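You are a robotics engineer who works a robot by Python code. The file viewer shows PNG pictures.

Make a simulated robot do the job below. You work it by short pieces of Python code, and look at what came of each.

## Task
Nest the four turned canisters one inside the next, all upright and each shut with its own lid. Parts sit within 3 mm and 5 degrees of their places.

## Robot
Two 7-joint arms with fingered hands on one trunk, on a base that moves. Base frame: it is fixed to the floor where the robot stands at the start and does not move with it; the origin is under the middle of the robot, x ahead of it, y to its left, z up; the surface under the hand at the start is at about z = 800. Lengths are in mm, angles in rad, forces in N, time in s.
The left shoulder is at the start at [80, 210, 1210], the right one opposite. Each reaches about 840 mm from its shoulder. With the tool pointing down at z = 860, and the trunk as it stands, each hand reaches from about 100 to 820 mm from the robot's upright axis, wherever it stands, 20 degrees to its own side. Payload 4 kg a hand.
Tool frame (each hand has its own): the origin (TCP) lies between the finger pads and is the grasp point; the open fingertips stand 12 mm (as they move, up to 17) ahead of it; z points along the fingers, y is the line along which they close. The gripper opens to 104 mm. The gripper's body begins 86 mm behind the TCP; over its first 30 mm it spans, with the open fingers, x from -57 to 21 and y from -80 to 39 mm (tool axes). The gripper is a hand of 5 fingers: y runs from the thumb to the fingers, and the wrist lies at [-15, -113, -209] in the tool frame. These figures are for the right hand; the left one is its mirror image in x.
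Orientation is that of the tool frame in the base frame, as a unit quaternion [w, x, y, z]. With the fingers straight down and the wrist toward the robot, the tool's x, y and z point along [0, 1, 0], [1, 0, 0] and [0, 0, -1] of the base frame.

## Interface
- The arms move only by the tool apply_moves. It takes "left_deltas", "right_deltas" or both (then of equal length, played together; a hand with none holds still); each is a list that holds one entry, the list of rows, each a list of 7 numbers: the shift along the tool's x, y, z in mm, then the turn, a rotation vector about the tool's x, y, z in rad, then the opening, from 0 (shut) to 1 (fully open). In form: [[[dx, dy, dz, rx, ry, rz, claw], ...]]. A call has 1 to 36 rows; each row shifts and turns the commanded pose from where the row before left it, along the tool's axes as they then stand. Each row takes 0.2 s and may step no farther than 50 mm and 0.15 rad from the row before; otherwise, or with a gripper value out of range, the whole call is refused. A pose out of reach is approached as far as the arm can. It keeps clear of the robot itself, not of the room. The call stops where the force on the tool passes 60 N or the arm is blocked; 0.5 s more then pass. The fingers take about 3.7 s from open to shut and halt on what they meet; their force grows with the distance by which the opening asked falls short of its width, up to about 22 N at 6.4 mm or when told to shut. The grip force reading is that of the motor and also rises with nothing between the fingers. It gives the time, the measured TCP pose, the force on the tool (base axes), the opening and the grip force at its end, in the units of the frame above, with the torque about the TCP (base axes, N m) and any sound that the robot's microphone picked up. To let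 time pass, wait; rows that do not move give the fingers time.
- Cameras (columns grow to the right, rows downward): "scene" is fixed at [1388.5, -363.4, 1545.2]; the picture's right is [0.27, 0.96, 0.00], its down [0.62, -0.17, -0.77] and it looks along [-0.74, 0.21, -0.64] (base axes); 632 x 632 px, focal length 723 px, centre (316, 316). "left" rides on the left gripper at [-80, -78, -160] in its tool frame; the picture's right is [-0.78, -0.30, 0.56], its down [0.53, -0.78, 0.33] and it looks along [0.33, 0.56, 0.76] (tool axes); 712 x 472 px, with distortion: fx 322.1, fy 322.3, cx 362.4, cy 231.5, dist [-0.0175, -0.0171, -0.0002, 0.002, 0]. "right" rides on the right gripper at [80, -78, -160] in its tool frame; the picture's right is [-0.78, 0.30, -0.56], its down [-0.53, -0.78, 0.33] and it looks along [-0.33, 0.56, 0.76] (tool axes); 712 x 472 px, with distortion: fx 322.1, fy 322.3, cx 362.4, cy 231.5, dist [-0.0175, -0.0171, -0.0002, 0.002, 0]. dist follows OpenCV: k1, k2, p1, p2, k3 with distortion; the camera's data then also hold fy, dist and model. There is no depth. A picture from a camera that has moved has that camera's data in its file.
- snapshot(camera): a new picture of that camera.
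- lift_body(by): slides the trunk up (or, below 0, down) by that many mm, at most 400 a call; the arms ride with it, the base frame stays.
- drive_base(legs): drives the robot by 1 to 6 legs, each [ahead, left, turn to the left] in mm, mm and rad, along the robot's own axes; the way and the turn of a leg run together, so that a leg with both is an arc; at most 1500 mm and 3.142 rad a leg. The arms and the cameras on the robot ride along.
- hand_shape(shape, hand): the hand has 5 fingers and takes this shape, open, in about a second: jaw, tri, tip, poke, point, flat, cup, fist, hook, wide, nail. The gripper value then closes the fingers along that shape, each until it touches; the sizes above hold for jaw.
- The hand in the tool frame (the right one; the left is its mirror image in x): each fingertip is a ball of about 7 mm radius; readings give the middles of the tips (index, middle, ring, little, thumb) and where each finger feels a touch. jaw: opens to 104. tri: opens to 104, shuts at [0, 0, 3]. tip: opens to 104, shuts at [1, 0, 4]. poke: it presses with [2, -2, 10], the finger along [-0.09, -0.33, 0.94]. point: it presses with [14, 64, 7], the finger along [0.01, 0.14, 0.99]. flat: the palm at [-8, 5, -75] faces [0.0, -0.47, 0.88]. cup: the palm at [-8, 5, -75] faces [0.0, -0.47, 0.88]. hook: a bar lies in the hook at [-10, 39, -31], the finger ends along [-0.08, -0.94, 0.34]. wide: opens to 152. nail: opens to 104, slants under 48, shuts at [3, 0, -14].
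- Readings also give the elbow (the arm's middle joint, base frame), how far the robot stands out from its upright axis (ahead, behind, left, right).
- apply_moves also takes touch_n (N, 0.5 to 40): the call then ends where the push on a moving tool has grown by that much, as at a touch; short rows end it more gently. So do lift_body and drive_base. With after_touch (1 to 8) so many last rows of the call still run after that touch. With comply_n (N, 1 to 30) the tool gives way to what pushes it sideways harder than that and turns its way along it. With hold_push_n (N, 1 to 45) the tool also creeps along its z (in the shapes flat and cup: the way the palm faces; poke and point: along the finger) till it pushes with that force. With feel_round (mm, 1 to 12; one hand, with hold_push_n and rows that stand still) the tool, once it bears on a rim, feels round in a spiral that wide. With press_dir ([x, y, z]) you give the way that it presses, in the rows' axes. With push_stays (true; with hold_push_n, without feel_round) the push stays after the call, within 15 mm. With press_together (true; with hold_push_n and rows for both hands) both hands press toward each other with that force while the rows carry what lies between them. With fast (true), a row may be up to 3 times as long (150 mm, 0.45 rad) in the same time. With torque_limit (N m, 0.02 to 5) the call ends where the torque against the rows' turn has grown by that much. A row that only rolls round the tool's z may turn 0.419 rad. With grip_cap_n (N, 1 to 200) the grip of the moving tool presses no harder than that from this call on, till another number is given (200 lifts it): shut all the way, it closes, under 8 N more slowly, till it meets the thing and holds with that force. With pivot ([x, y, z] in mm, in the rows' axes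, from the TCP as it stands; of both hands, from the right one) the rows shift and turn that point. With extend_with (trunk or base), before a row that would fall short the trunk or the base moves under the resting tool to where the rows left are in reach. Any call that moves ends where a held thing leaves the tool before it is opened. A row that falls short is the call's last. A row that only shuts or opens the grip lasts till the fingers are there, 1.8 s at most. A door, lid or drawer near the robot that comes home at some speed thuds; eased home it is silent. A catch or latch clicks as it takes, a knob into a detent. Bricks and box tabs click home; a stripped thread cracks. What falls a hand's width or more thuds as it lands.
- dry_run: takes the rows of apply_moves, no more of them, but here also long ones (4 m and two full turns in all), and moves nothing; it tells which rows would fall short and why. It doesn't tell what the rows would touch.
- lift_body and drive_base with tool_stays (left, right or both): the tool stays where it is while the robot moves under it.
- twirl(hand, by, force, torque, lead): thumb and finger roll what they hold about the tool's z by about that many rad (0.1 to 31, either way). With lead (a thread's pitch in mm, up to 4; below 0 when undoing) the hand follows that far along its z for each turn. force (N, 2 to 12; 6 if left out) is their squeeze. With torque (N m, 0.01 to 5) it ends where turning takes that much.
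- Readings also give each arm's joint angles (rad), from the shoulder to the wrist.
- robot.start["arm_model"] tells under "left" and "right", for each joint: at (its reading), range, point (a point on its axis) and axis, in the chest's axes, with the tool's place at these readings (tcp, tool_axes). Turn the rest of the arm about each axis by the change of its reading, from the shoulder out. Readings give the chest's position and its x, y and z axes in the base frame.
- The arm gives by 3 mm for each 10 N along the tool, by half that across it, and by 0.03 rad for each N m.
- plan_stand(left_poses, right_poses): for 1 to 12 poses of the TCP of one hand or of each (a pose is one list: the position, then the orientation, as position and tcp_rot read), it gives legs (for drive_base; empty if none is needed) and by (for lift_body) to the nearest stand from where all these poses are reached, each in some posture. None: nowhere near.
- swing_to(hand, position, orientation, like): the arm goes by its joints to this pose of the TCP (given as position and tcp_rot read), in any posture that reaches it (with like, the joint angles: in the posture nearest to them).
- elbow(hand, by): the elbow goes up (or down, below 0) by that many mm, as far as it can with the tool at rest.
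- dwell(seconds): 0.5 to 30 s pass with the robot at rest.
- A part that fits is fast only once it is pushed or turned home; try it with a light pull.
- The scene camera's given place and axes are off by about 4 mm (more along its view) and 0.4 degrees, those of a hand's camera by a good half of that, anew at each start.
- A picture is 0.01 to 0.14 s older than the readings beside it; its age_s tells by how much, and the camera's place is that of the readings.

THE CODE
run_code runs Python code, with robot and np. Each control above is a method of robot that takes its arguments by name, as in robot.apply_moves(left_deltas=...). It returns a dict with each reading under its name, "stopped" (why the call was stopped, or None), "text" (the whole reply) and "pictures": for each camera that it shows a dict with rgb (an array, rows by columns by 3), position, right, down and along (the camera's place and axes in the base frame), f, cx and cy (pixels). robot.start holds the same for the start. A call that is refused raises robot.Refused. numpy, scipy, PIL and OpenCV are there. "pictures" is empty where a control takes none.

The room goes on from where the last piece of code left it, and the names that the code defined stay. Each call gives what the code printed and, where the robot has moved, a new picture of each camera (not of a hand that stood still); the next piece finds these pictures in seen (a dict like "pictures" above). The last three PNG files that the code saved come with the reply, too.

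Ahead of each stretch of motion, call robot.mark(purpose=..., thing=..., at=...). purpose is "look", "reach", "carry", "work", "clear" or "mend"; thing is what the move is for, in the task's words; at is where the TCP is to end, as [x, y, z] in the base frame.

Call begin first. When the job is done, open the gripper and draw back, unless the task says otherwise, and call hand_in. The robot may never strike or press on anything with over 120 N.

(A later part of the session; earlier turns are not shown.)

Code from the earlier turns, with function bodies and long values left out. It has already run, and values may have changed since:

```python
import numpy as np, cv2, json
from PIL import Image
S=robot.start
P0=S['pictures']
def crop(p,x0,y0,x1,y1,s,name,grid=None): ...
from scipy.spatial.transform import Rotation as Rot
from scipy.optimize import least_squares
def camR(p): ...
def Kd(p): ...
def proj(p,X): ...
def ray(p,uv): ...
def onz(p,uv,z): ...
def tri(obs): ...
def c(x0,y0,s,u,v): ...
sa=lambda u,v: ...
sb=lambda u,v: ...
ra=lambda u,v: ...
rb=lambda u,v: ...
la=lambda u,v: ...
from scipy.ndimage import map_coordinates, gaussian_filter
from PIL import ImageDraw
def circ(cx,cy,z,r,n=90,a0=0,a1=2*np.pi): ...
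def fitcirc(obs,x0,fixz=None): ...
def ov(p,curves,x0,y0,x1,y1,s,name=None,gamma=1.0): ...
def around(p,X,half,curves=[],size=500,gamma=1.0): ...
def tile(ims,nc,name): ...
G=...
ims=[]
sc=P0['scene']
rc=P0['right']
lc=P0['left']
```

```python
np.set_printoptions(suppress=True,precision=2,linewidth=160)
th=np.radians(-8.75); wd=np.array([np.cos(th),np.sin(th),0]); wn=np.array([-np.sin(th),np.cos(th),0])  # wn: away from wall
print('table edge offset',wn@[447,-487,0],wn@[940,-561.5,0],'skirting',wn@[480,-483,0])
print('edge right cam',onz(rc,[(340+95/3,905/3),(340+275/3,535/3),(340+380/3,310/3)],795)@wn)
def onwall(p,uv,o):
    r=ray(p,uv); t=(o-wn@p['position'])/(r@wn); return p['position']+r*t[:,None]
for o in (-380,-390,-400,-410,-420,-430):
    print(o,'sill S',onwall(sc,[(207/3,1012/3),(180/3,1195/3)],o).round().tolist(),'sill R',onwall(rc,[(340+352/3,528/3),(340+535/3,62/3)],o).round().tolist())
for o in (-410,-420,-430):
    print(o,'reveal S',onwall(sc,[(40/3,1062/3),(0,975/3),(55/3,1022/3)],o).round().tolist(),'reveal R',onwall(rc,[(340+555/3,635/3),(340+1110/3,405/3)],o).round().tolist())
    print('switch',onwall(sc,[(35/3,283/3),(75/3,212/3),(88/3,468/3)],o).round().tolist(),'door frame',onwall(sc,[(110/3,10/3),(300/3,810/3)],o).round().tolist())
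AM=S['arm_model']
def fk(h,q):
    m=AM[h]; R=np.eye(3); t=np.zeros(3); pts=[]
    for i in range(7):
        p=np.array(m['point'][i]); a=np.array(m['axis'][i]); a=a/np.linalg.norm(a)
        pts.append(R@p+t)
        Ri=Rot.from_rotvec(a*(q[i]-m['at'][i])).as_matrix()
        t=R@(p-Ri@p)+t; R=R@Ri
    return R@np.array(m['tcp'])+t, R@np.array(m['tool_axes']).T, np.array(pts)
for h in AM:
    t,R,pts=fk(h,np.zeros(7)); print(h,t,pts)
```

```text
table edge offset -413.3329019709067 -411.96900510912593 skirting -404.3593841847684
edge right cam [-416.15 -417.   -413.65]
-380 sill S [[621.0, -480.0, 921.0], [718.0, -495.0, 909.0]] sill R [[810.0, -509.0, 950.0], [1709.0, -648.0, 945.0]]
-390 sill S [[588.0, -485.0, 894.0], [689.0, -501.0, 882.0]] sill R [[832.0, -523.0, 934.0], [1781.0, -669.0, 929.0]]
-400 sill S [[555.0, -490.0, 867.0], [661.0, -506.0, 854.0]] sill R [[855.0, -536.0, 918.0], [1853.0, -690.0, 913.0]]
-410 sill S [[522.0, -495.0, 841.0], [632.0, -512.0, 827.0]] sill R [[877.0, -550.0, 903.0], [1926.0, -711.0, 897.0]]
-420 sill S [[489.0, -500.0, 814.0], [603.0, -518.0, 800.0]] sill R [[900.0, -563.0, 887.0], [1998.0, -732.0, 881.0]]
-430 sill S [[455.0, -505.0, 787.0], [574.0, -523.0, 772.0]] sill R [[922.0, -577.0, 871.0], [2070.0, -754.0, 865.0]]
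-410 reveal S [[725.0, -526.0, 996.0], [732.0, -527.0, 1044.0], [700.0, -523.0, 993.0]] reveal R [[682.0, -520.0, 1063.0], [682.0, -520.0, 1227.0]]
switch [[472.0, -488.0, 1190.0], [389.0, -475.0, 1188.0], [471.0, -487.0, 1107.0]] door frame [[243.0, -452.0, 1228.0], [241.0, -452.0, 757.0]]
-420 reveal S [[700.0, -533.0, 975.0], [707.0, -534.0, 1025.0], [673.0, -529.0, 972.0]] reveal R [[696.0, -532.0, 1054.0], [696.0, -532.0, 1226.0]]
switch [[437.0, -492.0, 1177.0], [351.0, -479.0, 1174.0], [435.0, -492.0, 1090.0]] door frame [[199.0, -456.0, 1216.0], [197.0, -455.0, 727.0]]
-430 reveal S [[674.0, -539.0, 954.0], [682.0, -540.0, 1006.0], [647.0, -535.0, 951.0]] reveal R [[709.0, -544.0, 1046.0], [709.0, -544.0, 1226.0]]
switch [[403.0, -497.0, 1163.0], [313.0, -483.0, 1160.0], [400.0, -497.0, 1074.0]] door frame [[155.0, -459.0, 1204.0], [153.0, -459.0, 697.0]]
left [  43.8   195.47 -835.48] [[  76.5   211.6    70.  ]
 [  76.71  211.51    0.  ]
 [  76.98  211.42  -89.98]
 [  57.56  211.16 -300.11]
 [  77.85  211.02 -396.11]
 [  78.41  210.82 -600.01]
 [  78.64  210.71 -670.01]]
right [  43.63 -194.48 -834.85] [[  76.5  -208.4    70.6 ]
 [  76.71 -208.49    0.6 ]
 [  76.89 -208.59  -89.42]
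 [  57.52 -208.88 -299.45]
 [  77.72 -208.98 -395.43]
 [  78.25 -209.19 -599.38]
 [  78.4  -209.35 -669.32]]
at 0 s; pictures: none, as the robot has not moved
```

```python
WALL=-421
def Rtool(yaw,tx=0,ty=0):
    R0=np.array([[0,1,0],[1,0,0],[0,0,-1.]]).T
    return Rot.from_euler('z',yaw,degrees=True).as_matrix()@R0@Rot.from_rotvec(np.radians([tx,ty,0])).as_matrix()
def quat(R):
    q=Rot.from_matrix(R).as_quat(); return [q[3],q[0],q[1],q[2]]
def Rq(q): return Rot.from_quat([q[1],q[2],q[3],q[0]]).as_matrix()
def ik(h,pos,R,stand,q0,j3=None):
    x,y,hd,z=stand; C=Rot.from_euler('z',hd,degrees=True).as_matrix(); o=np.array([x+4,y-3,z])
    p=C.T@(np.array(pos)-o); Rc=C.T@R
    rg=np.array(AM[h]['range'])
    def res(q):
        t,Rr,_=fk(h,q)
        e=[*(t-p),*(300*Rot.from_matrix(Rr@Rc.T).as_rotvec())]
        e+= [(q[2]-j3)*30] if j3 is not None else list(0.5*(q-q0))
        return e
    r=least_squares(res,np.clip(q0,rg[:,0]+1e-3,rg[:,1]-1e-3),bounds=(rg[:,0],rg[:,1]))
    t,Rr,pts=fk(h,r.x)
    return r.x,np.linalg.norm(r.fun[:6]),pts@C.T+o
q0=np.array(S['right_joint angles'])
poses={'lD':([634,-447,812],-95),'lDup':([640,-400,960],-95),'D':([753,-200,840],-30),'C':([610,0,905],-10),'Clow':([610,0,840],-10),'lC':([988,-17,812],0),'B':([634,-215,965],-30),'lB':([725,-339,812],-40),'Aup':([517,-425,1032],-85),'Alow':([517,-425,900],-85),'lA':([765,-43,812],-10)}
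for stand in [(245,130,0,1209),(245,130,0,1340)]:
    print(stand)
    for k,(p,yw) in poses.items():
        s=''
        for j3 in (0,-0.4,-0.8):
            q,e,pts=ik('right',p,Rtool(yw),stand,q0,j3)
            s+=f' | e{e:.0f} j4 {q[3]:.2f} j5 {q[4]:.2f} j6 {q[5]:.2f} j7 {q[6]:.2f} elb z{pts[3,2]:.0f} w{pts[3]@wn-WALL:.0f}'
        print(k,s)
r=robot.plan_stand(right_poses=[list(map(float,p))+quat(Rtool(y)) for p,y in poses.values()]); print(r['text'])
```

```text
(245, 130, 0, 1209)
lD  | e0 j4 1.38 j5 -0.52 j6 -1.43 j7 0.94 elb z929 w335 | e0 j4 1.38 j5 -0.39 j6 -1.49 j7 1.05 elb z932 w300 | e0 j4 1.38 j5 -0.22 j6 -1.53 j7 1.19 elb z945 w259
lDup  | e0 j4 1.67 j5 -0.59 j6 -1.89 j7 0.76 elb z955 w323 | e0 j4 1.67 j5 -0.37 j6 -1.98 j7 0.94 elb z962 w272 | e3 j4 1.67 j5 -0.13 j6 -2.01 j7 1.13 elb z981 w223
D  | e0 j4 1.70 j5 -0.18 j6 -1.35 j7 0.28 elb z915 w385 | e0 j4 1.70 j5 -0.12 j6 -1.36 j7 0.37 elb z917 w356 | e0 j4 1.70 j5 -0.04 j6 -1.37 j7 0.49 elb z924 w319
C  | e0 j4 2.28 j5 -0.37 j6 -1.70 j7 0.49 elb z910 w372 | e0 j4 2.28 j5 -0.38 j6 -1.69 j7 0.48 elb z911 w376 | e0 j4 2.28 j5 -0.39 j6 -1.68 j7 0.46 elb z911 w382
Clow  | e0 j4 2.15 j5 -0.37 j6 -1.42 j7 0.60 elb z920 w342 | e0 j4 2.15 j5 -0.41 j6 -1.38 j7 0.51 elb z921 w368 | e0 j4 2.15 j5 -0.47 j6 -1.31 j7 0.35 elb z929 w414
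lC  | e0 j4 0.37 j5 -0.08 j6 -0.78 j7 0.13 elb z1045 w450 | e0 j4 0.37 j5 0.22 j6 -0.78 j7 0.22 elb z1049 w424 | e0 j4 0.37 j5 0.52 j6 -0.75 j7 0.31 elb z1063 w403
B  | e0 j4 2.24 j5 -0.07 j6 -1.89 j7 0.06 elb z916 w373 | e0 j4 2.24 j5 0.02 j6 -1.89 j7 0.18 elb z918 w340 | e0 j4 2.24 j5 0.14 j6 -1.88 j7 0.33 elb z927 w297
lB  | e0 j4 1.52 j5 -0.08 j6 -1.21 j7 0.13 elb z919 w358 | e0 j4 1.52 j5 -0.01 j6 -1.21 j7 0.24 elb z921 w328 | e0 j4 1.52 j5 0.08 j6 -1.21 j7 0.37 elb z930 w289
Aup  | e4 j4 2.01 j5 -0.51 j6 -2.01 j7 0.12 elb z964 w300 | e11 j4 2.02 j5 -0.43 j6 -2.01 j7 0.20 elb z958 w289 | e2 j4 2.01 j5 0.54 j6 -2.01 j7 1.09 elb z1058 w133
Alow  | e0 j4 1.95 j5 -0.31 j6 -1.63 j7 0.42 elb z914 w350 | e0 j4 1.95 j5 -0.25 j6 -1.66 j7 0.51 elb z916 w329 | e0 j4 1.95 j5 -0.15 j6 -1.68 j7 0.63 elb z922 w302
lA  | e0 j4 1.65 j5 -0.19 j6 -1.26 j7 0.31 elb z913 w403 | e0 j4 1.65 j5 -0.14 j6 -1.27 j7 0.39 elb z914 w379 | e0 j4 1.65 j5 -0.08 j6 -1.28 j7 0.50 elb z919 w350
(245, 130, 0, 1340)
lD  | e0 j4 1.00 j5 -0.60 j6 -1.07 j7 1.17 elb z1055 w341 | e0 j4 1.00 j5 -0.47 j6 -1.12 j7 1.27 elb z1058 w313 | e0 j4 1.00 j5 -0.31 j6 -1.16 j7 1.38 elb z1067 w279
lDup  | e0 j4 1.52 j5 -0.56 j6 -1.55 j7 0.99 elb z1055 w351 | e0 j4 1.52 j5 -0.43 j6 -1.61 j7 1.09 elb z1057 w317 | e0 j4 1.52 j5 -0.28 j6 -1.66 j7 1.22 elb z1068 w275
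D  | e0 j4 1.37 j5 -0.22 j6 -0.92 j7 0.38 elb z1041 w388 | e0 j4 1.37 j5 -0.19 j6 -0.93 j7 0.44 elb z1042 w369 | e0 j4 1.37 j5 -0.16 j6 -0.94 j7 0.53 elb z1045 w346
C  | e0 j4 1.98 j5 -0.40 j6 -1.18 j7 0.71 elb z1059 w328 | e0 j4 1.98 j5 -0.44 j6 -1.11 j7 0.54 elb z1062 w371 | e0 j4 1.98 j5 -0.48 j6 -0.96 j7 0.20 elb z1087 w466
Clow  | e0 j4 1.77 j5 -0.45 j6 -0.98 j7 0.81 elb z1061 w325 | e0 j4 1.77 j5 -0.48 j6 -0.89 j7 0.60 elb z1065 w377 | e0 j4 1.77 j5 -0.39 j6 -0.63 j7 -0.18 elb z1123 w550
lC  | e35 j4 0.03 j5 -0.15 j6 -0.37 j7 0.22 elb z1165 w449 | e35 j4 0.03 j5 0.22 j6 -0.37 j7 0.24 elb z1167 w440 | e35 j4 0.03 j5 0.60 j6 -0.37 j7 0.26 elb z1172 w432
B  | e0 j4 2.05 j5 -0.07 j6 -1.31 j7 0.10 elb z1044 w403 | e0 j4 2.05 j5 -0.08 j6 -1.31 j7 0.05 elb z1044 w417 | e0 j4 2.05 j5 -0.11 j6 -1.30 j7 -0.02 elb z1046 w438
lB  | e0 j4 1.15 j5 -0.11 j6 -0.78 j7 0.17 elb z1046 w365 | e0 j4 1.15 j5 -0.06 j6 -0.79 j7 0.29 elb z1048 w341 | e0 j4 1.15 j5 -0.01 j6 -0.79 j7 0.42 elb z1053 w310
Aup  | e0 j4 1.96 j5 -0.31 j6 -1.64 j7 0.42 elb z1045 w349 | e0 j4 1.96 j5 -0.24 j6 -1.66 j7 0.51 elb z1047 w329 | e0 j4 1.96 j5 -0.15 j6 -1.68 j7 0.63 elb z1054 w301
Alow  | e0 j4 1.69 j5 -0.34 j6 -1.18 j7 0.57 elb z1040 w395 | e0 j4 1.69 j5 -0.33 j6 -1.19 j7 0.59 elb z1040 w392 | e0 j4 1.69 j5 -0.32 j6 -1.19 j7 0.61 elb z1040 w387
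lA  | e0 j4 1.28 j5 -0.25 j6 -0.83 j7 0.42 elb z1041 w397 | e0 j4 1.28 j5 -0.22 j6 -0.84 j7 0.49 elb z1042 w381 | e0 j4 1.28 j5 -0.19 j6 -0.86 j7 0.58 elb z1044 w360
legs: [[225.0, 75.0, 0.0], [0.0, 0.0, 0.262]]
by: 0.0
at 0 s; pictures: scene
```

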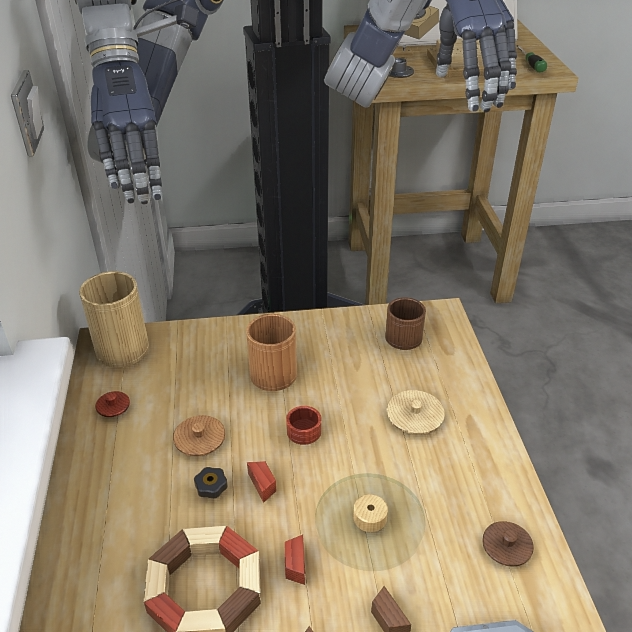

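```python
robot.mark(purpose='reach',thing='lid of the smallest canister',at=[634,-447,812])
r=robot.drive_base(legs=[[252,104,0.087]]); print(r['text'])
if not r['stopped']:
    r=robot.hand_shape(shape='tri',hand='right'); print(r['text'])
last=r
```

```text
time: 2.5
left_position: [764.3, 244.4, 1160.5]
left_tcp_rot: [-0.001, 0.677, 0.736, -0.001]
left_wrist_force: [-0.6, 0.3, -0.4]
left_torque: [0.0, -0.02, 0.02]
left_gripper_width: 103.7
left_finger_force: 0.1
left_shape: jaw
left_fingertips: [[-6.3, 57.8, 2.2], [10.3, 58.3, 4.6], [27.8, 60.6, -0.7], [42.9, 57.7, -18.5], [0.0, -59.2, 2.6]]
left_joint angles: [-0.698, 1.276, 0.471, 1.639, -0.773, -2.016, -0.25]
left_elbow: [535.9, 163.1, 1106.4]
right_position: [760.3, -184.9, 1075.2]
right_tcp_rot: [-0.001, 0.676, 0.737, 0.0]
right_wrist_force: [0.0, 0.1, 0.7]
right_torque: [-0.02, 0.01, 0.02]
right_gripper_width: 103.6
right_finger_force: 0.2
right_shape: jaw
right_fingertips: [[6.1, 57.5, 3.3], [-10.8, 59.0, 4.0], [-27.9, 59.6, -0.3], [-43.5, 56.8, -19.3], [-0.5, -59.0, 2.0]]
right_joint angles: [0.744, 0.915, -0.328, 1.843, 0.592, -2.014, -0.003]
right_elbow: [519.4, -231.0, 1011.9]
trunk travel left (down, up): [-585.0, 255.0]
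robot x, y, heading: [246.5, 114.6, 0.084]
stands out: [600.0, 270.0, 300.0, 435.0]
chest position: [252.5, 114.3, 1209.3]
chest axes: [[0.9963, 0.0857, -0.0035], [-0.0857, 0.9963, 0.0009], [0.0036, -0.0006, 1.0]]
time: 3.4
left_position: [761.7, 244.5, 1161.3]
left_tcp_rot: [-0.001, 0.677, 0.736, -0.001]
left_wrist_force: [0.8, -0.1, 0.3]
left_torque: [0.04, -0.01, 0.0]
left_gripper_width: 103.7
left_finger_force: 0.1
left_shape: jaw
left_fingertips: [[-6.3, 57.8, 2.2], [10.3, 58.3, 4.6], [27.8, 60.6, -0.7], [42.9, 57.7, -18.5], [0.0, -59.2, 2.6]]
left_joint angles: [-0.698, 1.276, 0.469, 1.639, -0.775, -2.018, -0.25]
left_elbow: [535.9, 163.1, 1106.4]
right_position: [759.3, -185.5, 1075.0]
right_tcp_rot: [-0.001, 0.677, 0.736, 0.001]
right_wrist_force: [0.0, 0.6, -0.8]
right_torque: [0.01, 0.03, -0.02]
right_gripper_width: 102.3
right_finger_force: 0.1
right_shape: tri
right_fingertips: [[7.8, 57.9, 3.2], [-9.4, 58.9, 4.1], [-23.7, -7.4, -53.5], [-36.9, -8.6, -57.3], [0.2, -59.7, 1.5]]
right_joint angles: [0.744, 0.913, -0.328, 1.845, 0.592, -2.014, -0.003]
right_elbow: [521.2, -230.3, 1012.1]
trunk travel left (down, up): [-585.0, 255.0]
robot x, y, heading: [246.5, 114.6, 0.084]
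stands out: [599.0, 270.0, 299.0, 435.0]
chest position: [249.8, 113.5, 1210.4]
chest axes: [[0.9963, 0.0856, -0.0026], [-0.0856, 0.9963, 0.0013], [0.0027, -0.001, 1.0]]
at 3 s; pictures: scene, right, left
```

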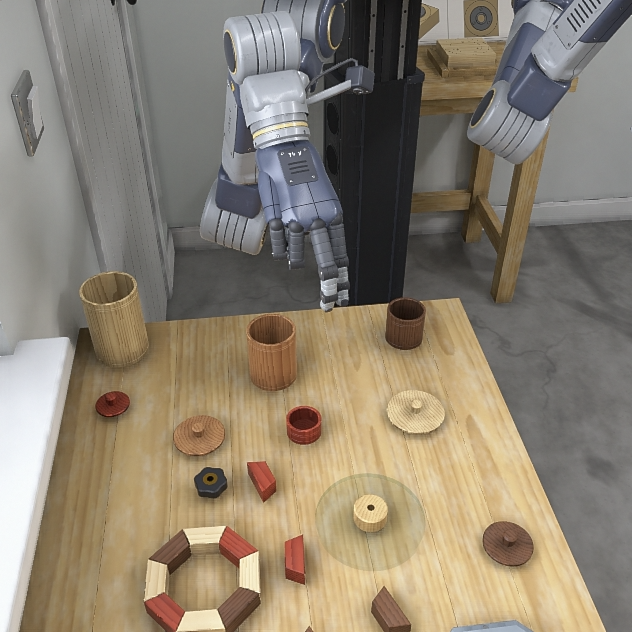

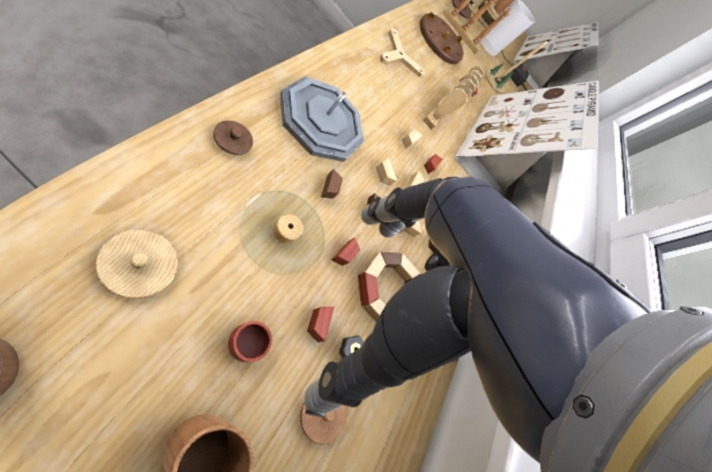

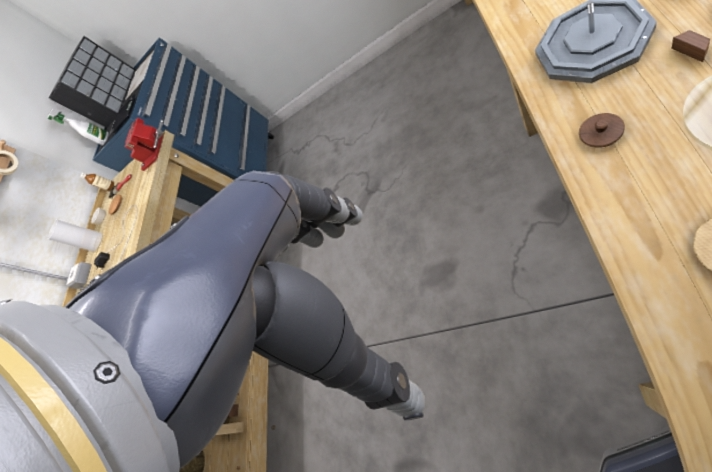

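```python
from scipy.interpolate import CubicSpline, PchipInterpolator
from scipy.spatial.transform import Slerp
LOG=[('start',S,P0),('stand',last,seen)]
def pose(r=None):
    r=r or last; return np.array(r['right_position'],float),Rq(r['right_tcp_rot'])
def rows_from(p0,R0,seq):
    rows=[];p=p0.copy();R=R0.copy()
    for pn,Rn,cl in seq:
        rows.append([*map(float,R.T@(pn-p)),*map(float,Rot.from_matrix(R.T@Rn).as_rotvec()),float(cl)]); p,R=pn,Rn
    return rows
def bez(P,t):
    P=np.array(P,float)
    while len(P)>1: P=P[:-1]*(1-t)+P[1:]*t
    return P[0]
def plan(ctrl,R1,claw,vmax=40,wmax=0.13,rot=(0,1),start=None,nmin=3):
    p0,R0=start or CMD
    ts=np.linspace(0,1,400); Q=np.array([bez([p0]+list(ctrl),t) for t in ts])
    L=np.r_[0,np.cumsum(np.linalg.norm(np.diff(Q,axis=0),axis=1))]+ts*1e-6
    w=Rot.from_matrix(R0.T@R1).as_rotvec()
    for n in range(nmin,37):
        k=(np.arange(n)+0.5)/n; v=np.minimum(1,np.minimum(k,1-k)/0.25); u=np.cumsum(v)/v.sum()
        seq=[]
        for ui in u:
            p=np.array([np.interp(ui*L[-1],L,Q[:,j]) for j in range(3)])
            f=np.clip((ui-rot[0])/(rot[1]-rot[0]),0,1)
            seq.append((p,R0@Rot.from_rotvec(w*f).as_matrix(),claw(ui) if callable(claw) else claw))
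        rows=rows_from(p0,R0,seq); a=np.array(rows)
        if np.linalg.norm(a[:,:3],axis=1).max()<=vmax and np.linalg.norm(a[:,3:6],axis=1).max()<=wmax: break
    return rows,seq
def show(r):
    print('\n'.join(l for l in r['text'].split('\n') if not l.startswith(('left_','stands','chest axes','robot x','trunk'))))
def run(rows,tag='',**kw):
    global last,CMD
    r=robot.apply_moves(right_deltas=[rows],**kw); last=r
    p,R=CMD
    for w in rows: p=p+R@np.array(w[:3]); R=R@Rot.from_rotvec(w[3:6]).as_matrix()
    CMD=(p,R)
    pm,Rm=pose(r); show(r)
    print('meas-cmd',pm-p,np.degrees(Rot.from_matrix(Rm@R.T).as_rotvec()),'stopped',r['stopped'])
    if r['stopped'] or 'hold_push_n' in kw or 'comply_n' in kw: CMD=(pm,Rm)
    LOG.append((tag,r,r['pictures']))
    return r
CMD=pose()
rows,seq=plan([[690,-320,1010],[636,-440,950],[634.4,-446.8,850]],Rtool(-97),0.33,rot=(0,0.85),wmax=0.14)
for p,R,cl in seq: print(p.round(),round(np.degrees(np.arctan2(R[1,1],R[0,1]))),round(p@wd),round(p@wn-WALL))
print(robot.dry_run(right_deltas=[rows])['text'])
```

```text
[ 758. -188. 1074.] 4 778 351
[ 755. -194. 1071.] 2 776 344
[ 750. -204. 1066.] -2 772 333
[ 742. -219. 1059.] -8 767 318
[ 733. -238. 1049.] -15 760 298
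[ 722. -259. 1039.] -23 753 275
[ 712. -279. 1028.] -31 746 253
[ 702. -300. 1017.] -39 740 231
[ 692. -320. 1005.] -47 733 210
[ 683. -340.  992.] -55 727 189
[ 673. -360.  979.] -63 720 168
[ 665. -379.  964.] -71 714 148
[ 656. -397.  948.] -79 709 129
[ 649. -413.  930.] -87 704 111
[ 642. -428.  910.] -95 700 96
[ 638. -438.  889.] -97 697 85
[ 636. -443.  873.] -97 696 80
[ 635. -446.  860.] -97 695 77
[ 634. -447.  853.] -97 695 76
[ 634. -447.  850.] -97 695 76
every row is in reach
right fingertips at the last pose, as now bent (base frame): [[634.0, -505.0, 848.0], [617.0, -504.0, 847.0], [610.0, -437.0, 904.0], [598.0, -433.0, 908.0], [640.0, -387.0, 849.0]]
at 3 s; pictures: scene
```

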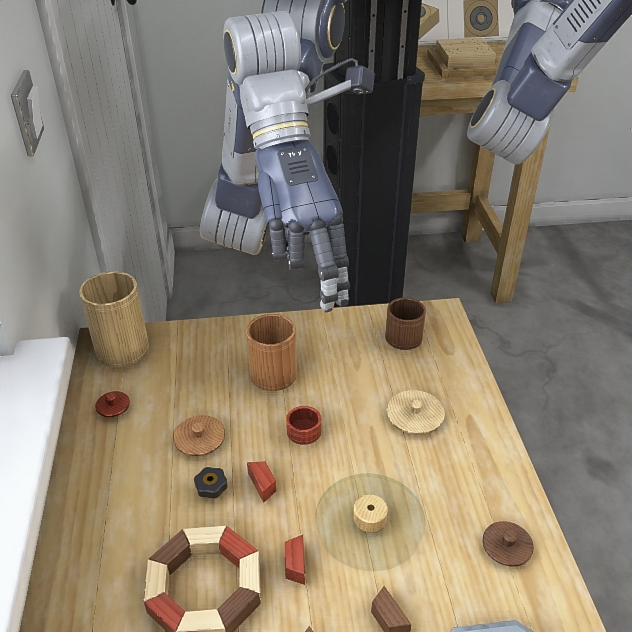

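```python
robot.mark(purpose='reach',thing='lid of the smallest canister',at=[634,-447,813])
r=run(rows,'hover lD')
crop(r['pictures']['scene'],40,200,280,440,4.5,'a.png')
crop(r['pictures']['right'],220,150,480,390,4.5,'b.png')
```

```text
time: 8.4
right_position: [633.5, -446.0, 850.9]
right_tcp_rot: [0.0, 0.998, -0.06, -0.001]
right_wrist_force: [-0.2, 0.1, 0.4]
right_torque: [-0.02, 0.0, 0.0]
right_gripper_width: 32.4
right_finger_force: 0.1
right_shape: tri
right_fingertips: [[7.5, 23.2, 5.1], [-8.6, 24.3, 4.9], [-25.4, -6.3, -55.1], [-36.4, -7.7, -60.9], [0.4, -25.0, 2.6]]
right_joint angles: [1.162, 0.463, -0.503, 1.543, -0.354, -1.637, 1.023]
right_elbow: [392.7, -196.1, 937.0]
right joints allow a turn about the tool's z of: [2.269, -3.84]
chest position: [249.4, 113.3, 1210.6]
meas-cmd [-0.9  0.8  0.9] [0.01 0.11 0.12] stopped None
Traceback (most recent call last):
  File "code11", line 4, in <module>
    crop(r['pictures']['scene'],40,200,280,440,4.5,'a.png')
         ~~~~~~~~~~~~~^^^^^^^^^
KeyError: 'scene'
at 8 s; pictures: scene, right
```

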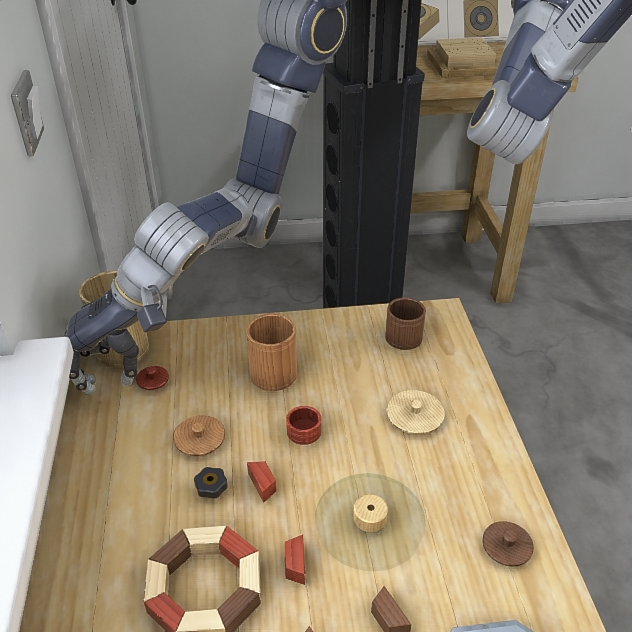

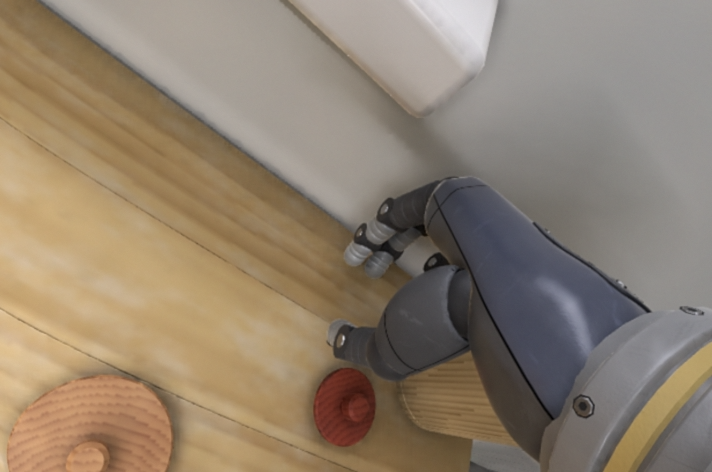

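```python
LOG[-1]=(LOG[-1][0],LOG[-1][1],seen)
V=seen
d=np.abs(V['scene']['rgb'].astype(int)-P0['scene']['rgb'].astype(int)).sum(2)
Image.fromarray(np.clip(d*2,0,255).astype(np.uint8)).save('c.png')
crop(V['scene'],50,260,230,440,6,'a.png')
crop(V['right'],260,200,480,472,4,'b.png')
```

```text
at 8 s; pictures: c.png, a.png, b.png
```

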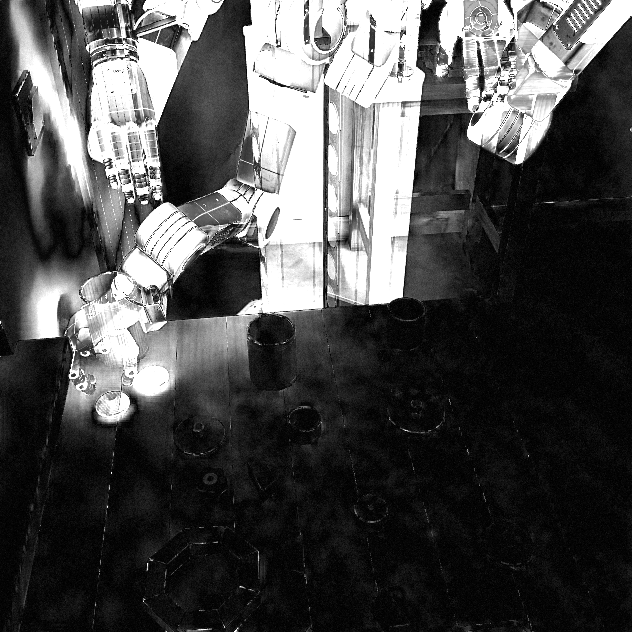

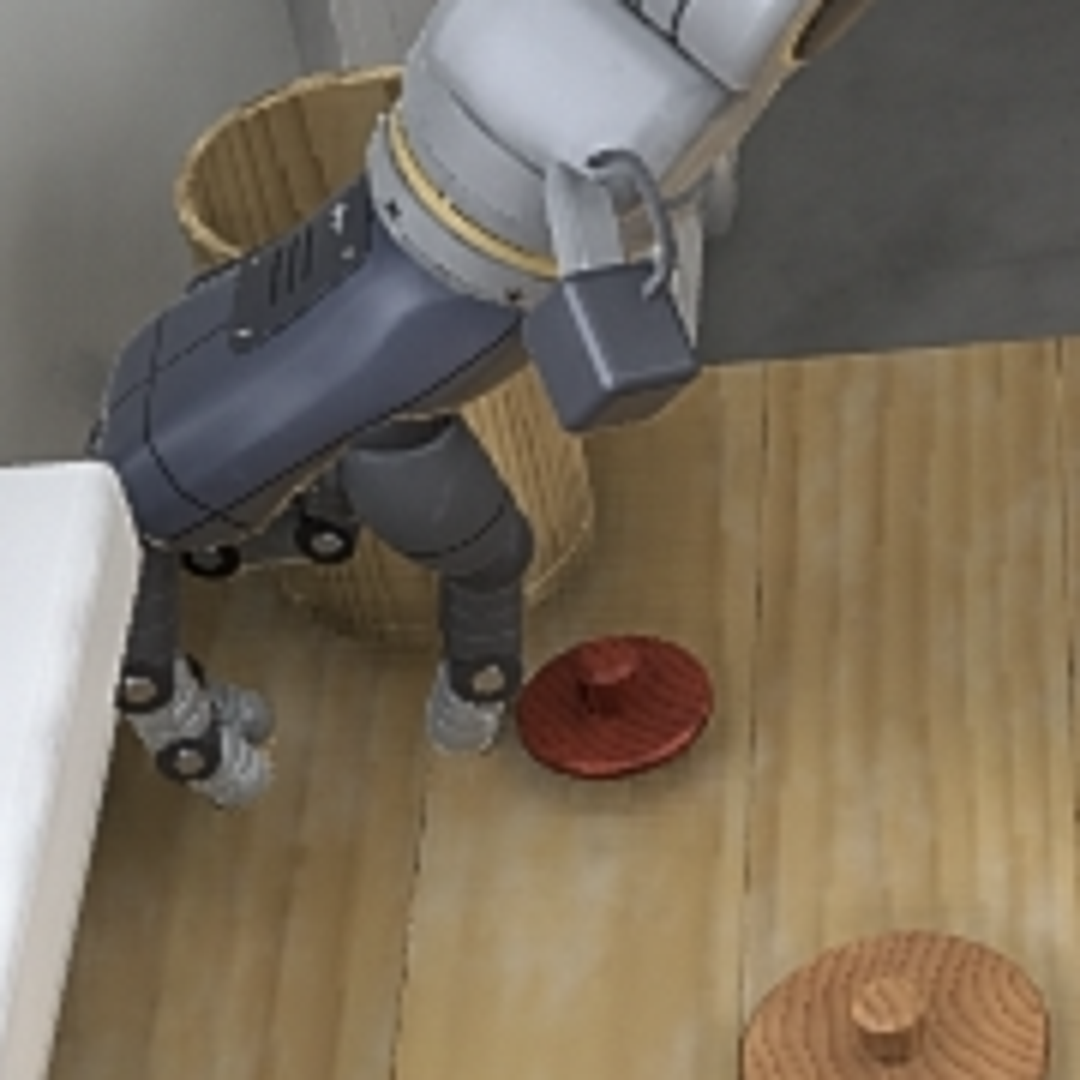

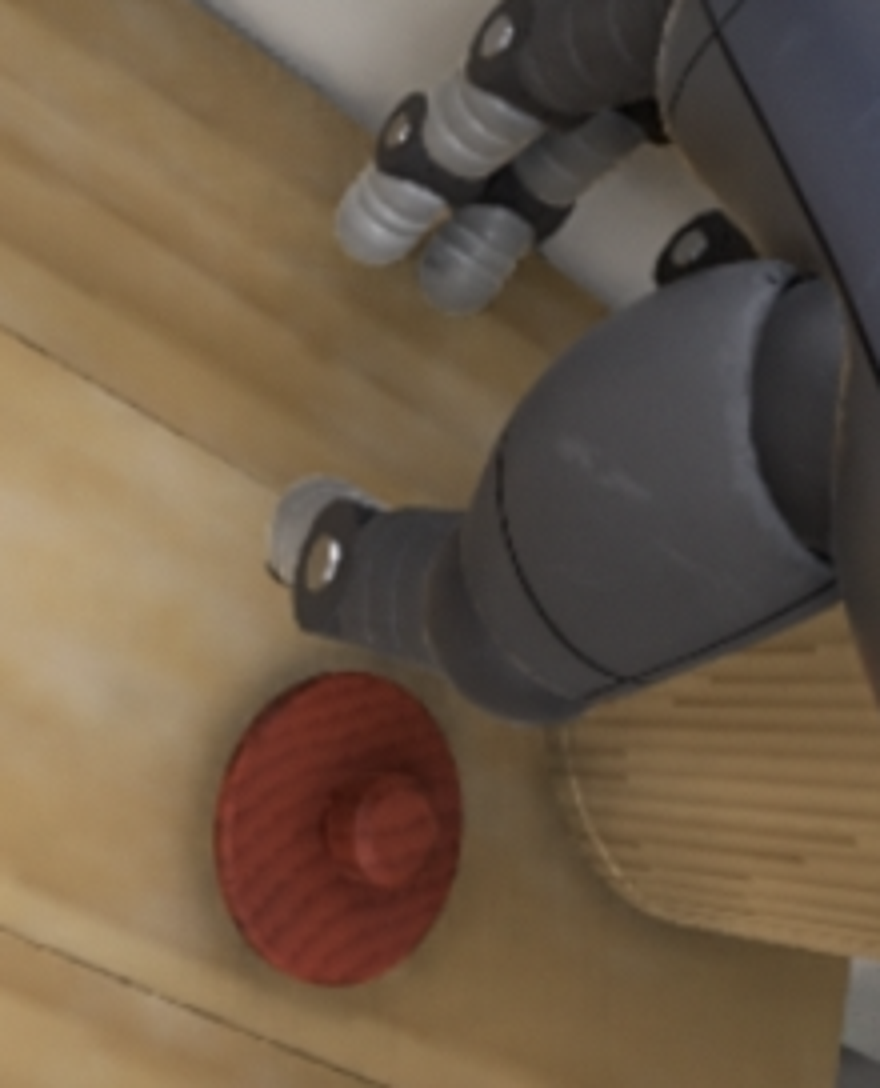

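```python
V2=V
s2=lambda u,v:(V2['scene'],c(50,260,6,u,v)); r2=lambda u,v:(V2['right'],c(260,200,4,u,v))
print(tri([s2(608,662),r2(396,832)]))
print(fitcirc([s2(517,718),s2(630,634),s2(712,695),s2(600,772),r2(222,830),r2(260,718),r2(350,672),r2(430,715),r2(463,820),r2(420,945),r2(335,986),r2(255,945)],[600,-390,802,23]))
print('knob',fitcirc([s2(578,666),s2(608,639),s2(638,658),s2(608,686),r2(353,835),r2(398,777),r2(437,828),r2(392,887)],[600,-390,815,7]))
def tips(r):
    p,R=pose(r); return p+np.array(r['right_fingertips'])@R.T
def ball(p,X,rad,n=40):
    v=X-p['position'];v/=np.linalg.norm(v); a=np.cross(v,[0,0,1.]);a/=np.linalg.norm(a);b=np.cross(v,a)
    t=np.linspace(0,2*np.pi,n); return X+rad*(np.outer(np.cos(t),a)+np.outer(np.sin(t),b))
T=tips(last)
cur=lambda p:[ball(p,T[0],7),ball(p,T[1],7),ball(p,T[4],7),circ(*G['lB']),circ(517,-425.5,796.7,39.7),circ(*G['A'])]
ov(V['scene'],cur(V['scene']),50,260,230,440,6,'a.png')
ov(V['right'],cur(V['right']),0,200,480,472,3,'b.png')
print(V['right']['position'],camR(V['right']))
```

```text
(array([ 586.5 , -387.6 ,  806.09]), [array([-0.,  0.]), array([-0. ,  0.1])])
(array([ 590. , -387.6,  796.3,   24.4]), np.float64(0.31))
knob (array([ 586.8, -387.7,  806.4,    8.2]), np.float64(0.38))
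[ 722.3 -377.  1010.9] [[-0.81 -0.2   0.56]
 [-0.44  0.84 -0.33]
 [-0.4  -0.51 -0.76]]
at 8 s; pictures: a.png, b.png
```

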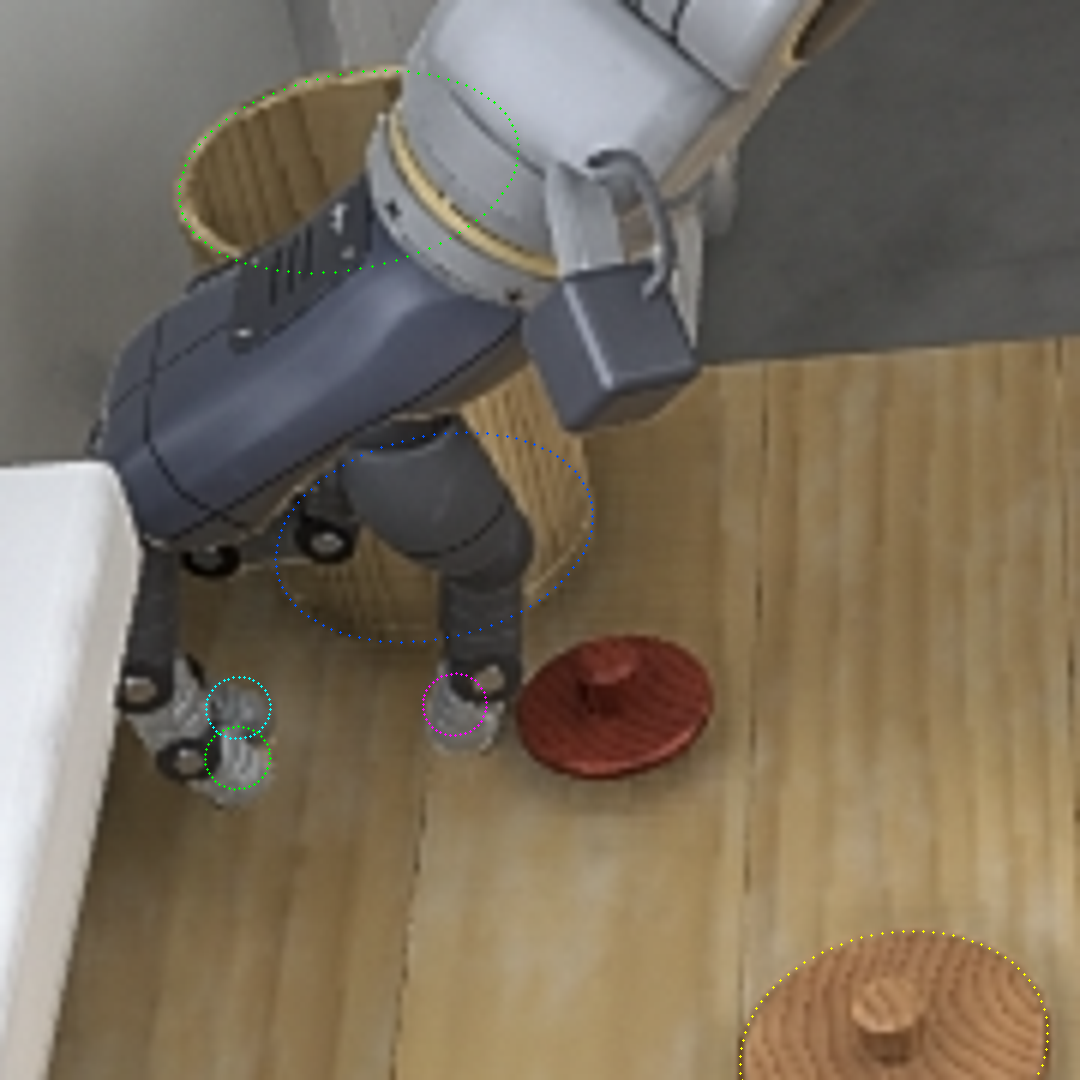

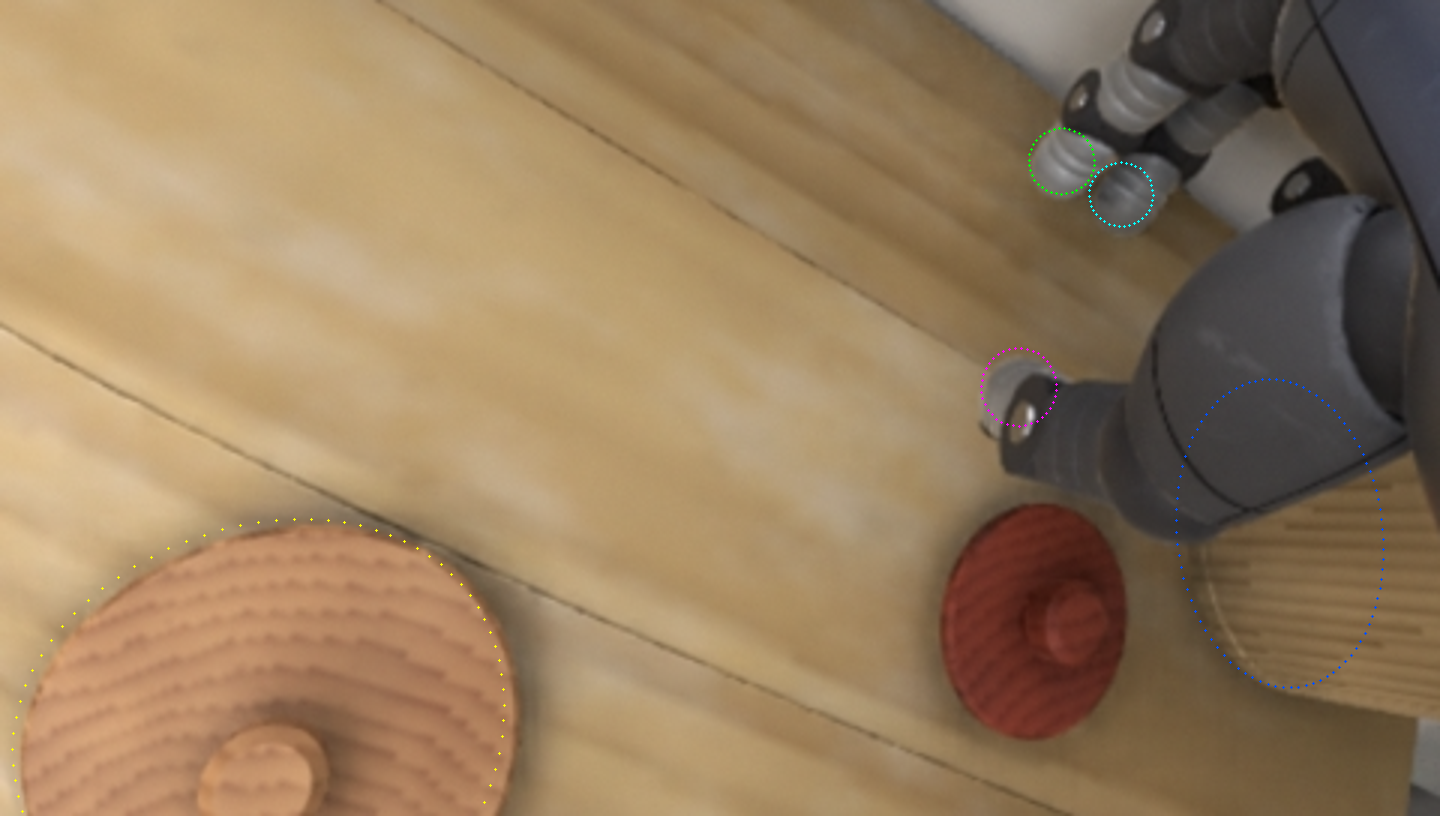

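```python
def lab(p):
    if '_lab' not in p:
        a=np.log(p['rgb'].astype(float)+25); p['_lab']=np.stack([gaussian_filter(a[...,i],0.5) for i in range(3)],-1)
    return p['_lab']
def edges(p,pc,g,ang,win=2.5,pol=0,thr=0.05):
    # edge points near circle g=(x,y,z,r); pol>0: brighter outward, <0 darker outward
    X=np.c_[g[0]+g[3]*np.cos(ang),g[1]+g[3]*np.sin(ang),np.full(len(ang),g[2])]
    X2=np.c_[g[0]+g[3]*np.cos(ang+.01),g[1]+g[3]*np.sin(ang+.01),np.full(len(ang),g[2])]
    U=proj(pc,X); t=proj(pc,X2)-U; n=np.c_[t[:,1],-t[:,0]]; n/=np.linalg.norm(n,axis=1,keepdims=True)
    cc=proj(pc,g[:3])[0]; n*=np.sign(((U-cc)*n).sum(1))[:,None]
    s=np.arange(-win-.5,win+.51,0.1); L=lab(p); H,W=L.shape[:2]; out=[];oa=[]
    Pn=U[:,None,:]+s[None,:,None]*n[:,None,:]
    val=np.stack([map_coordinates(L[...,i],[Pn[...,1],Pn[...,0]],order=3,mode='nearest') for i in range(3)],-1)
    gr=val[:,10:]-val[:,:-10]; ss=s[5:-5]
    sc_=np.linalg.norm(gr,axis=2)/1.73 if pol==0 else pol*gr.mean(2)
    for i in range(len(ang)):
        if not(3<U[i,0]<W-4 and 3<U[i,1]<H-4): continue
        j=sc_[i].argmax()
        if 0<j<len(ss)-1 and sc_[i,j]>thr: out.append(U[i]+ss[j]*n[i]); oa.append(ang[i])
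    return np.array(out).reshape(-1,2)
def cres(pc,g,uv):
    X=onz(pc,uv,g[2]); a=np.arctan2(X[:,1]-g[1],X[:,0]-g[0])
    f=lambda a:proj(pc,np.c_[g[0]+g[3]*np.cos(a),g[1]+g[3]*np.sin(a),np.full(len(a),g[2])])
    U=f(a);t=f(a+.01)-U;t/=np.linalg.norm(t,axis=1,keepdims=True)
    return t[:,0]*(uv-U)[:,1]-t[:,1]*(uv-U)[:,0]
def adj(p,v):
    R=camR(p); q=dict(p); q['position']=p['position']+R.T@v[:3]
    R2=Rot.from_rotvec(np.radians(v[3:6])).as_matrix().T@R; q['right'],q['down'],q['along']=R2; return q
def arc(p,g,side,half=80,n=30):
    a=np.arctan2(p['position'][1]-g[1],p['position'][0]-g[0])+(0 if side=='near' else np.pi)
    return a+np.radians(np.linspace(-half,half,n))
V1=LOG[1][2]
print(V1.keys())
ims=[]
for k in ['lA','lB','lC','D','B']:
    ims.append(around(V1['right'],G[k][:3],50,[circ(*G[k])],size=450))
ims.append(around(V1['left'],G['lC'][:3],50,[circ(*G['lC'])],size=450))
tile(ims,3,'a.png')
print(onz(V2['right'],r2(396,832)[1],816.5),onz(V2['scene'],s2(608,662)[1],816.5))
```

```text
dict_keys(['scene', 'right', 'left'])
[[ 593.4  -387.11  816.5 ]] [[ 597.8  -387.21  816.5 ]]
at 8 s; pictures: a.png
```

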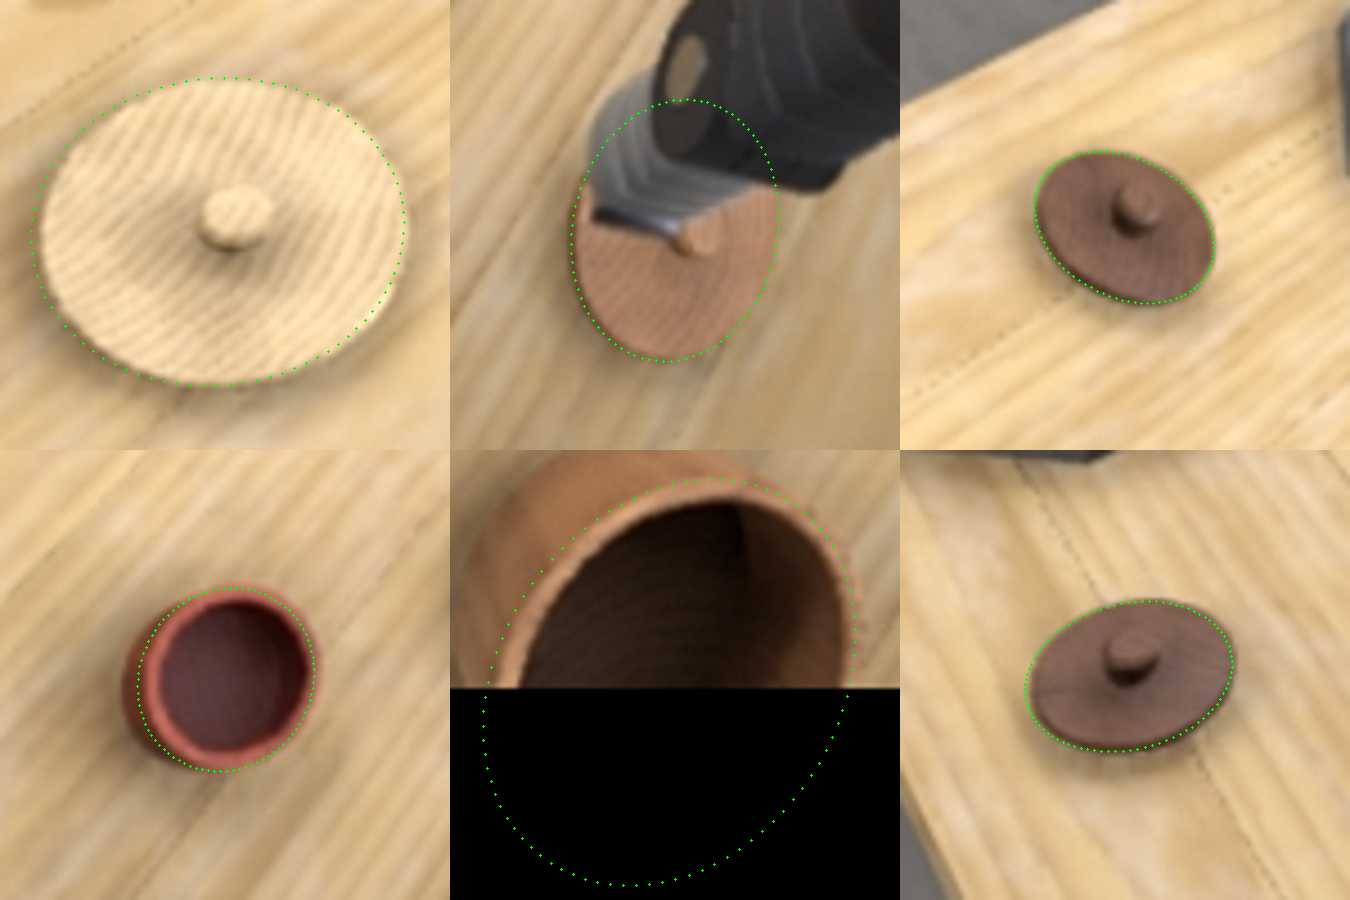

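```python
CIR={'Ai':[517.8,-425.6,914.8,35.3],'Bi':[634,-215.9,884.9,30.1],'Ci':[610,-.5,854.4,24.9],'Di':[752.7,-200.6,823,19.2],
'lA':G['lA'],'lB':G['lB'],'lC':G['lC'],'lD':G['lD'],'lD2':[595,-387.3,802.5,23.6],'hub':[911.9,-160.5,823.8,4.3]}
CIR={k:np.array(v,float) for k,v in CIR.items()}
IM={'s0':('scene',P0['scene']),'r0':('right',P0['right']),'l0':('left',P0['left']),'r1':('right',V1['right']),'l1':('left',V1['left']),'s2':('scene',V2['scene']),'r2':('right',V2['right'])}
VIS={'s0':['Ai','Bi','Ci','Di','lB','lC','lD','hub','lA'],'r0':['Ai','Bi','Ci','Di','lB','lD','hub','lA'],'l0':['Bi','Ci','Di','lB','lC','hub','lA'],
'r1':['Bi','Di','lB','lC','hub','lA'],'l1':['lC'],'s2':['lD2'],'r2':['lD2','lB']}
OFF={'scene':np.zeros(6),'right':np.zeros(6),'left':np.zeros(6)}; PER={k:np.zeros(6) for k in IM}
def cam(k): return adj(IM[k][1],OFF[IM[k][0]]+PER[k])
full=np.linspace(0,2*np.pi,60,endpoint=False)
def getobs(win):
    O=[]
    for k in VIS:
        for f in VIS[k]:
            w=win*(2 if k=='r2' and win>2 else 1)
            if f=='hub': w=min(w,2)
            uv=edges(IM[k][1],cam(k),CIR[f],full if f!='hub' else full[::3],w,pol=-1 if f=='lA' else 1)
            if len(uv)>5: O.append((k,f,uv))
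    return O
EXTRA=[]
def BA(O):
    cs=list(CIR); os_=list(OFF); ps=[k for k in IM if IM[k][0]!='scene']
    x0=np.concatenate([CIR[k] for k in cs]+[OFF[k] for k in os_]+[PER[k] for k in ps])
    def put(x):
        i=0
        for k in cs: CIR[k]=x[i:i+4].copy(); i+=4
        for k in os_: OFF[k]=x[i:i+6].copy(); i+=6
        for k in ps: PER[k]=x[i:i+6].copy(); i+=6
    def res(x):
        put(x); C={k:cam(k) for k in IM}; out=[]
        for k,f,uv in O:
            e=cres(C[k],CIR[f],uv); e=np.sign(e)*np.sqrt(np.log1p((e/0.5)**2))*0.5; out.append(e/1.0)
        out.append(OFF['scene']/np.array([3,3,6,.3,.3,.3]))
        for h in ('right','left'): out.append(OFF[h]/np.array([1.7,1.7,3,.18,.18,.18]))
        for k in ps: out.append(PER[k]/np.array([.3,.3,.3,.06,.06,.06]))
        for fn in EXTRA: out.append(np.atleast_1d(fn(C)))
        return np.concatenate(out)
    r=least_squares(res,x0,x_scale='jac',max_nfev=30); put(r.x)
    sd=np.sqrt(np.diag(np.linalg.pinv(r.jac.T@r.jac))); return {k:sd[4*i:4*i+4] for i,k in enumerate(cs)}
for win in (2.8,2.2,1.5):
    O=getobs(win); sd=BA(O)
for k in CIR: print(k,CIR[k],sd[k])
print(OFF);print(PER)
for k,f,uv in O: print(k,f,len(uv),round(float(np.median(np.abs(cres(cam(k),CIR[f],uv)))),2),end='; ')
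```

```text
Ai [ 516.3  -425.02  916.54   35.69] [0.53 0.53 1.79 0.21]
Bi [ 634.29 -214.68  886.15   30.2 ] [0.5  0.49 1.76 0.11]
Ci [610.45   0.13 855.78  24.66] [0.7  0.74 1.93 0.12]
Di [ 753.14 -199.75  823.88   19.13] [0.62 0.59 1.85 0.11]
lA [765.32 -42.94 805.17  39.78] [0.74 0.73 1.95 0.13]
lB [ 724.16 -337.92  802.35   35.56] [0.56 0.54 1.88 0.17]
lC [988.02 -16.81 803.57  29.51] [1.04 0.92 1.98 0.13]
lD [ 633.36 -446.25  801.96   24.14] [0.61 0.57 1.91 0.19]
lD2 [ 594.7  -387.19  800.89   24.35] [1.46 0.53 2.77 0.25]
hub [ 911.01 -160.02  825.15    3.02] [0.93 0.77 1.96 0.24]
{'scene': array([ 0.75, -1.53, -1.01,  0.02,  0.  ,  0.03]), 'right': array([-0.79, -1.25, -1.09, -0.11,  0.03,  0.14]), 'left': array([ 0.47, -0.18,  1.93,  0.09, -0.09,  0.08])}
{'s0': array([0., 0., 0., 0., 0., 0.]), 'r0': array([ 0.06, -0.03,  0.06,  0.01,  0.03,  0.01]), 'l0': array([ 0.05, -0.03, -0.  ,  0.02,  0.01,  0.01]), 'r1': array([-0.07,  0.01, -0.1 , -0.02, -0.02, -0.  ]), 'l1': array([-0.03,  0.02,  0.02, -0.01, -0.02,  0.  ]), 's2': array([0., 0., 0., 0., 0., 0.]), 'r2': array([-0.01, -0.02,  0.02, -0.  , -0.  ,  0.01])}
s0 Ai 60 0.2; s0 Bi 60 0.1; s0 Ci 59 0.11; s0 Di 60 0.11; s0 lB 56 0.19; s0 lC 60 0.3; s0 lD 60 0.3; s0 hub 20 0.83; s0 lA 60 0.2; r0 Ai 42 0.2; r0 Bi 60 0.2; r0 Ci 60 0.11; r0 Di 60 0.21; r0 lB 50 0.12; r0 lD 58 0.1; r0 hub 20 0.11; r0 lA 44 0.2; l0 Bi 60 0.2; l0 Ci 60 0.11; l0 Di 60 0.11; l0 lB 26 0.19; l0 lC 60 0.21; l0 hub 20 0.17; l0 lA 51 0.19; r1 Bi 30 0.2; r1 Di 60 0.15; r1 lB 26 0.31; r1 lC 60 0.15; r1 hub 20 0.16; r1 lA 60 0.29; l1 lC 60 0.19; s2 lD2 59 0.27; r2 lD2 60 0.3; r2 lB 7 0.22;
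at 8 s; pictures: none, as the robot has not moved
```

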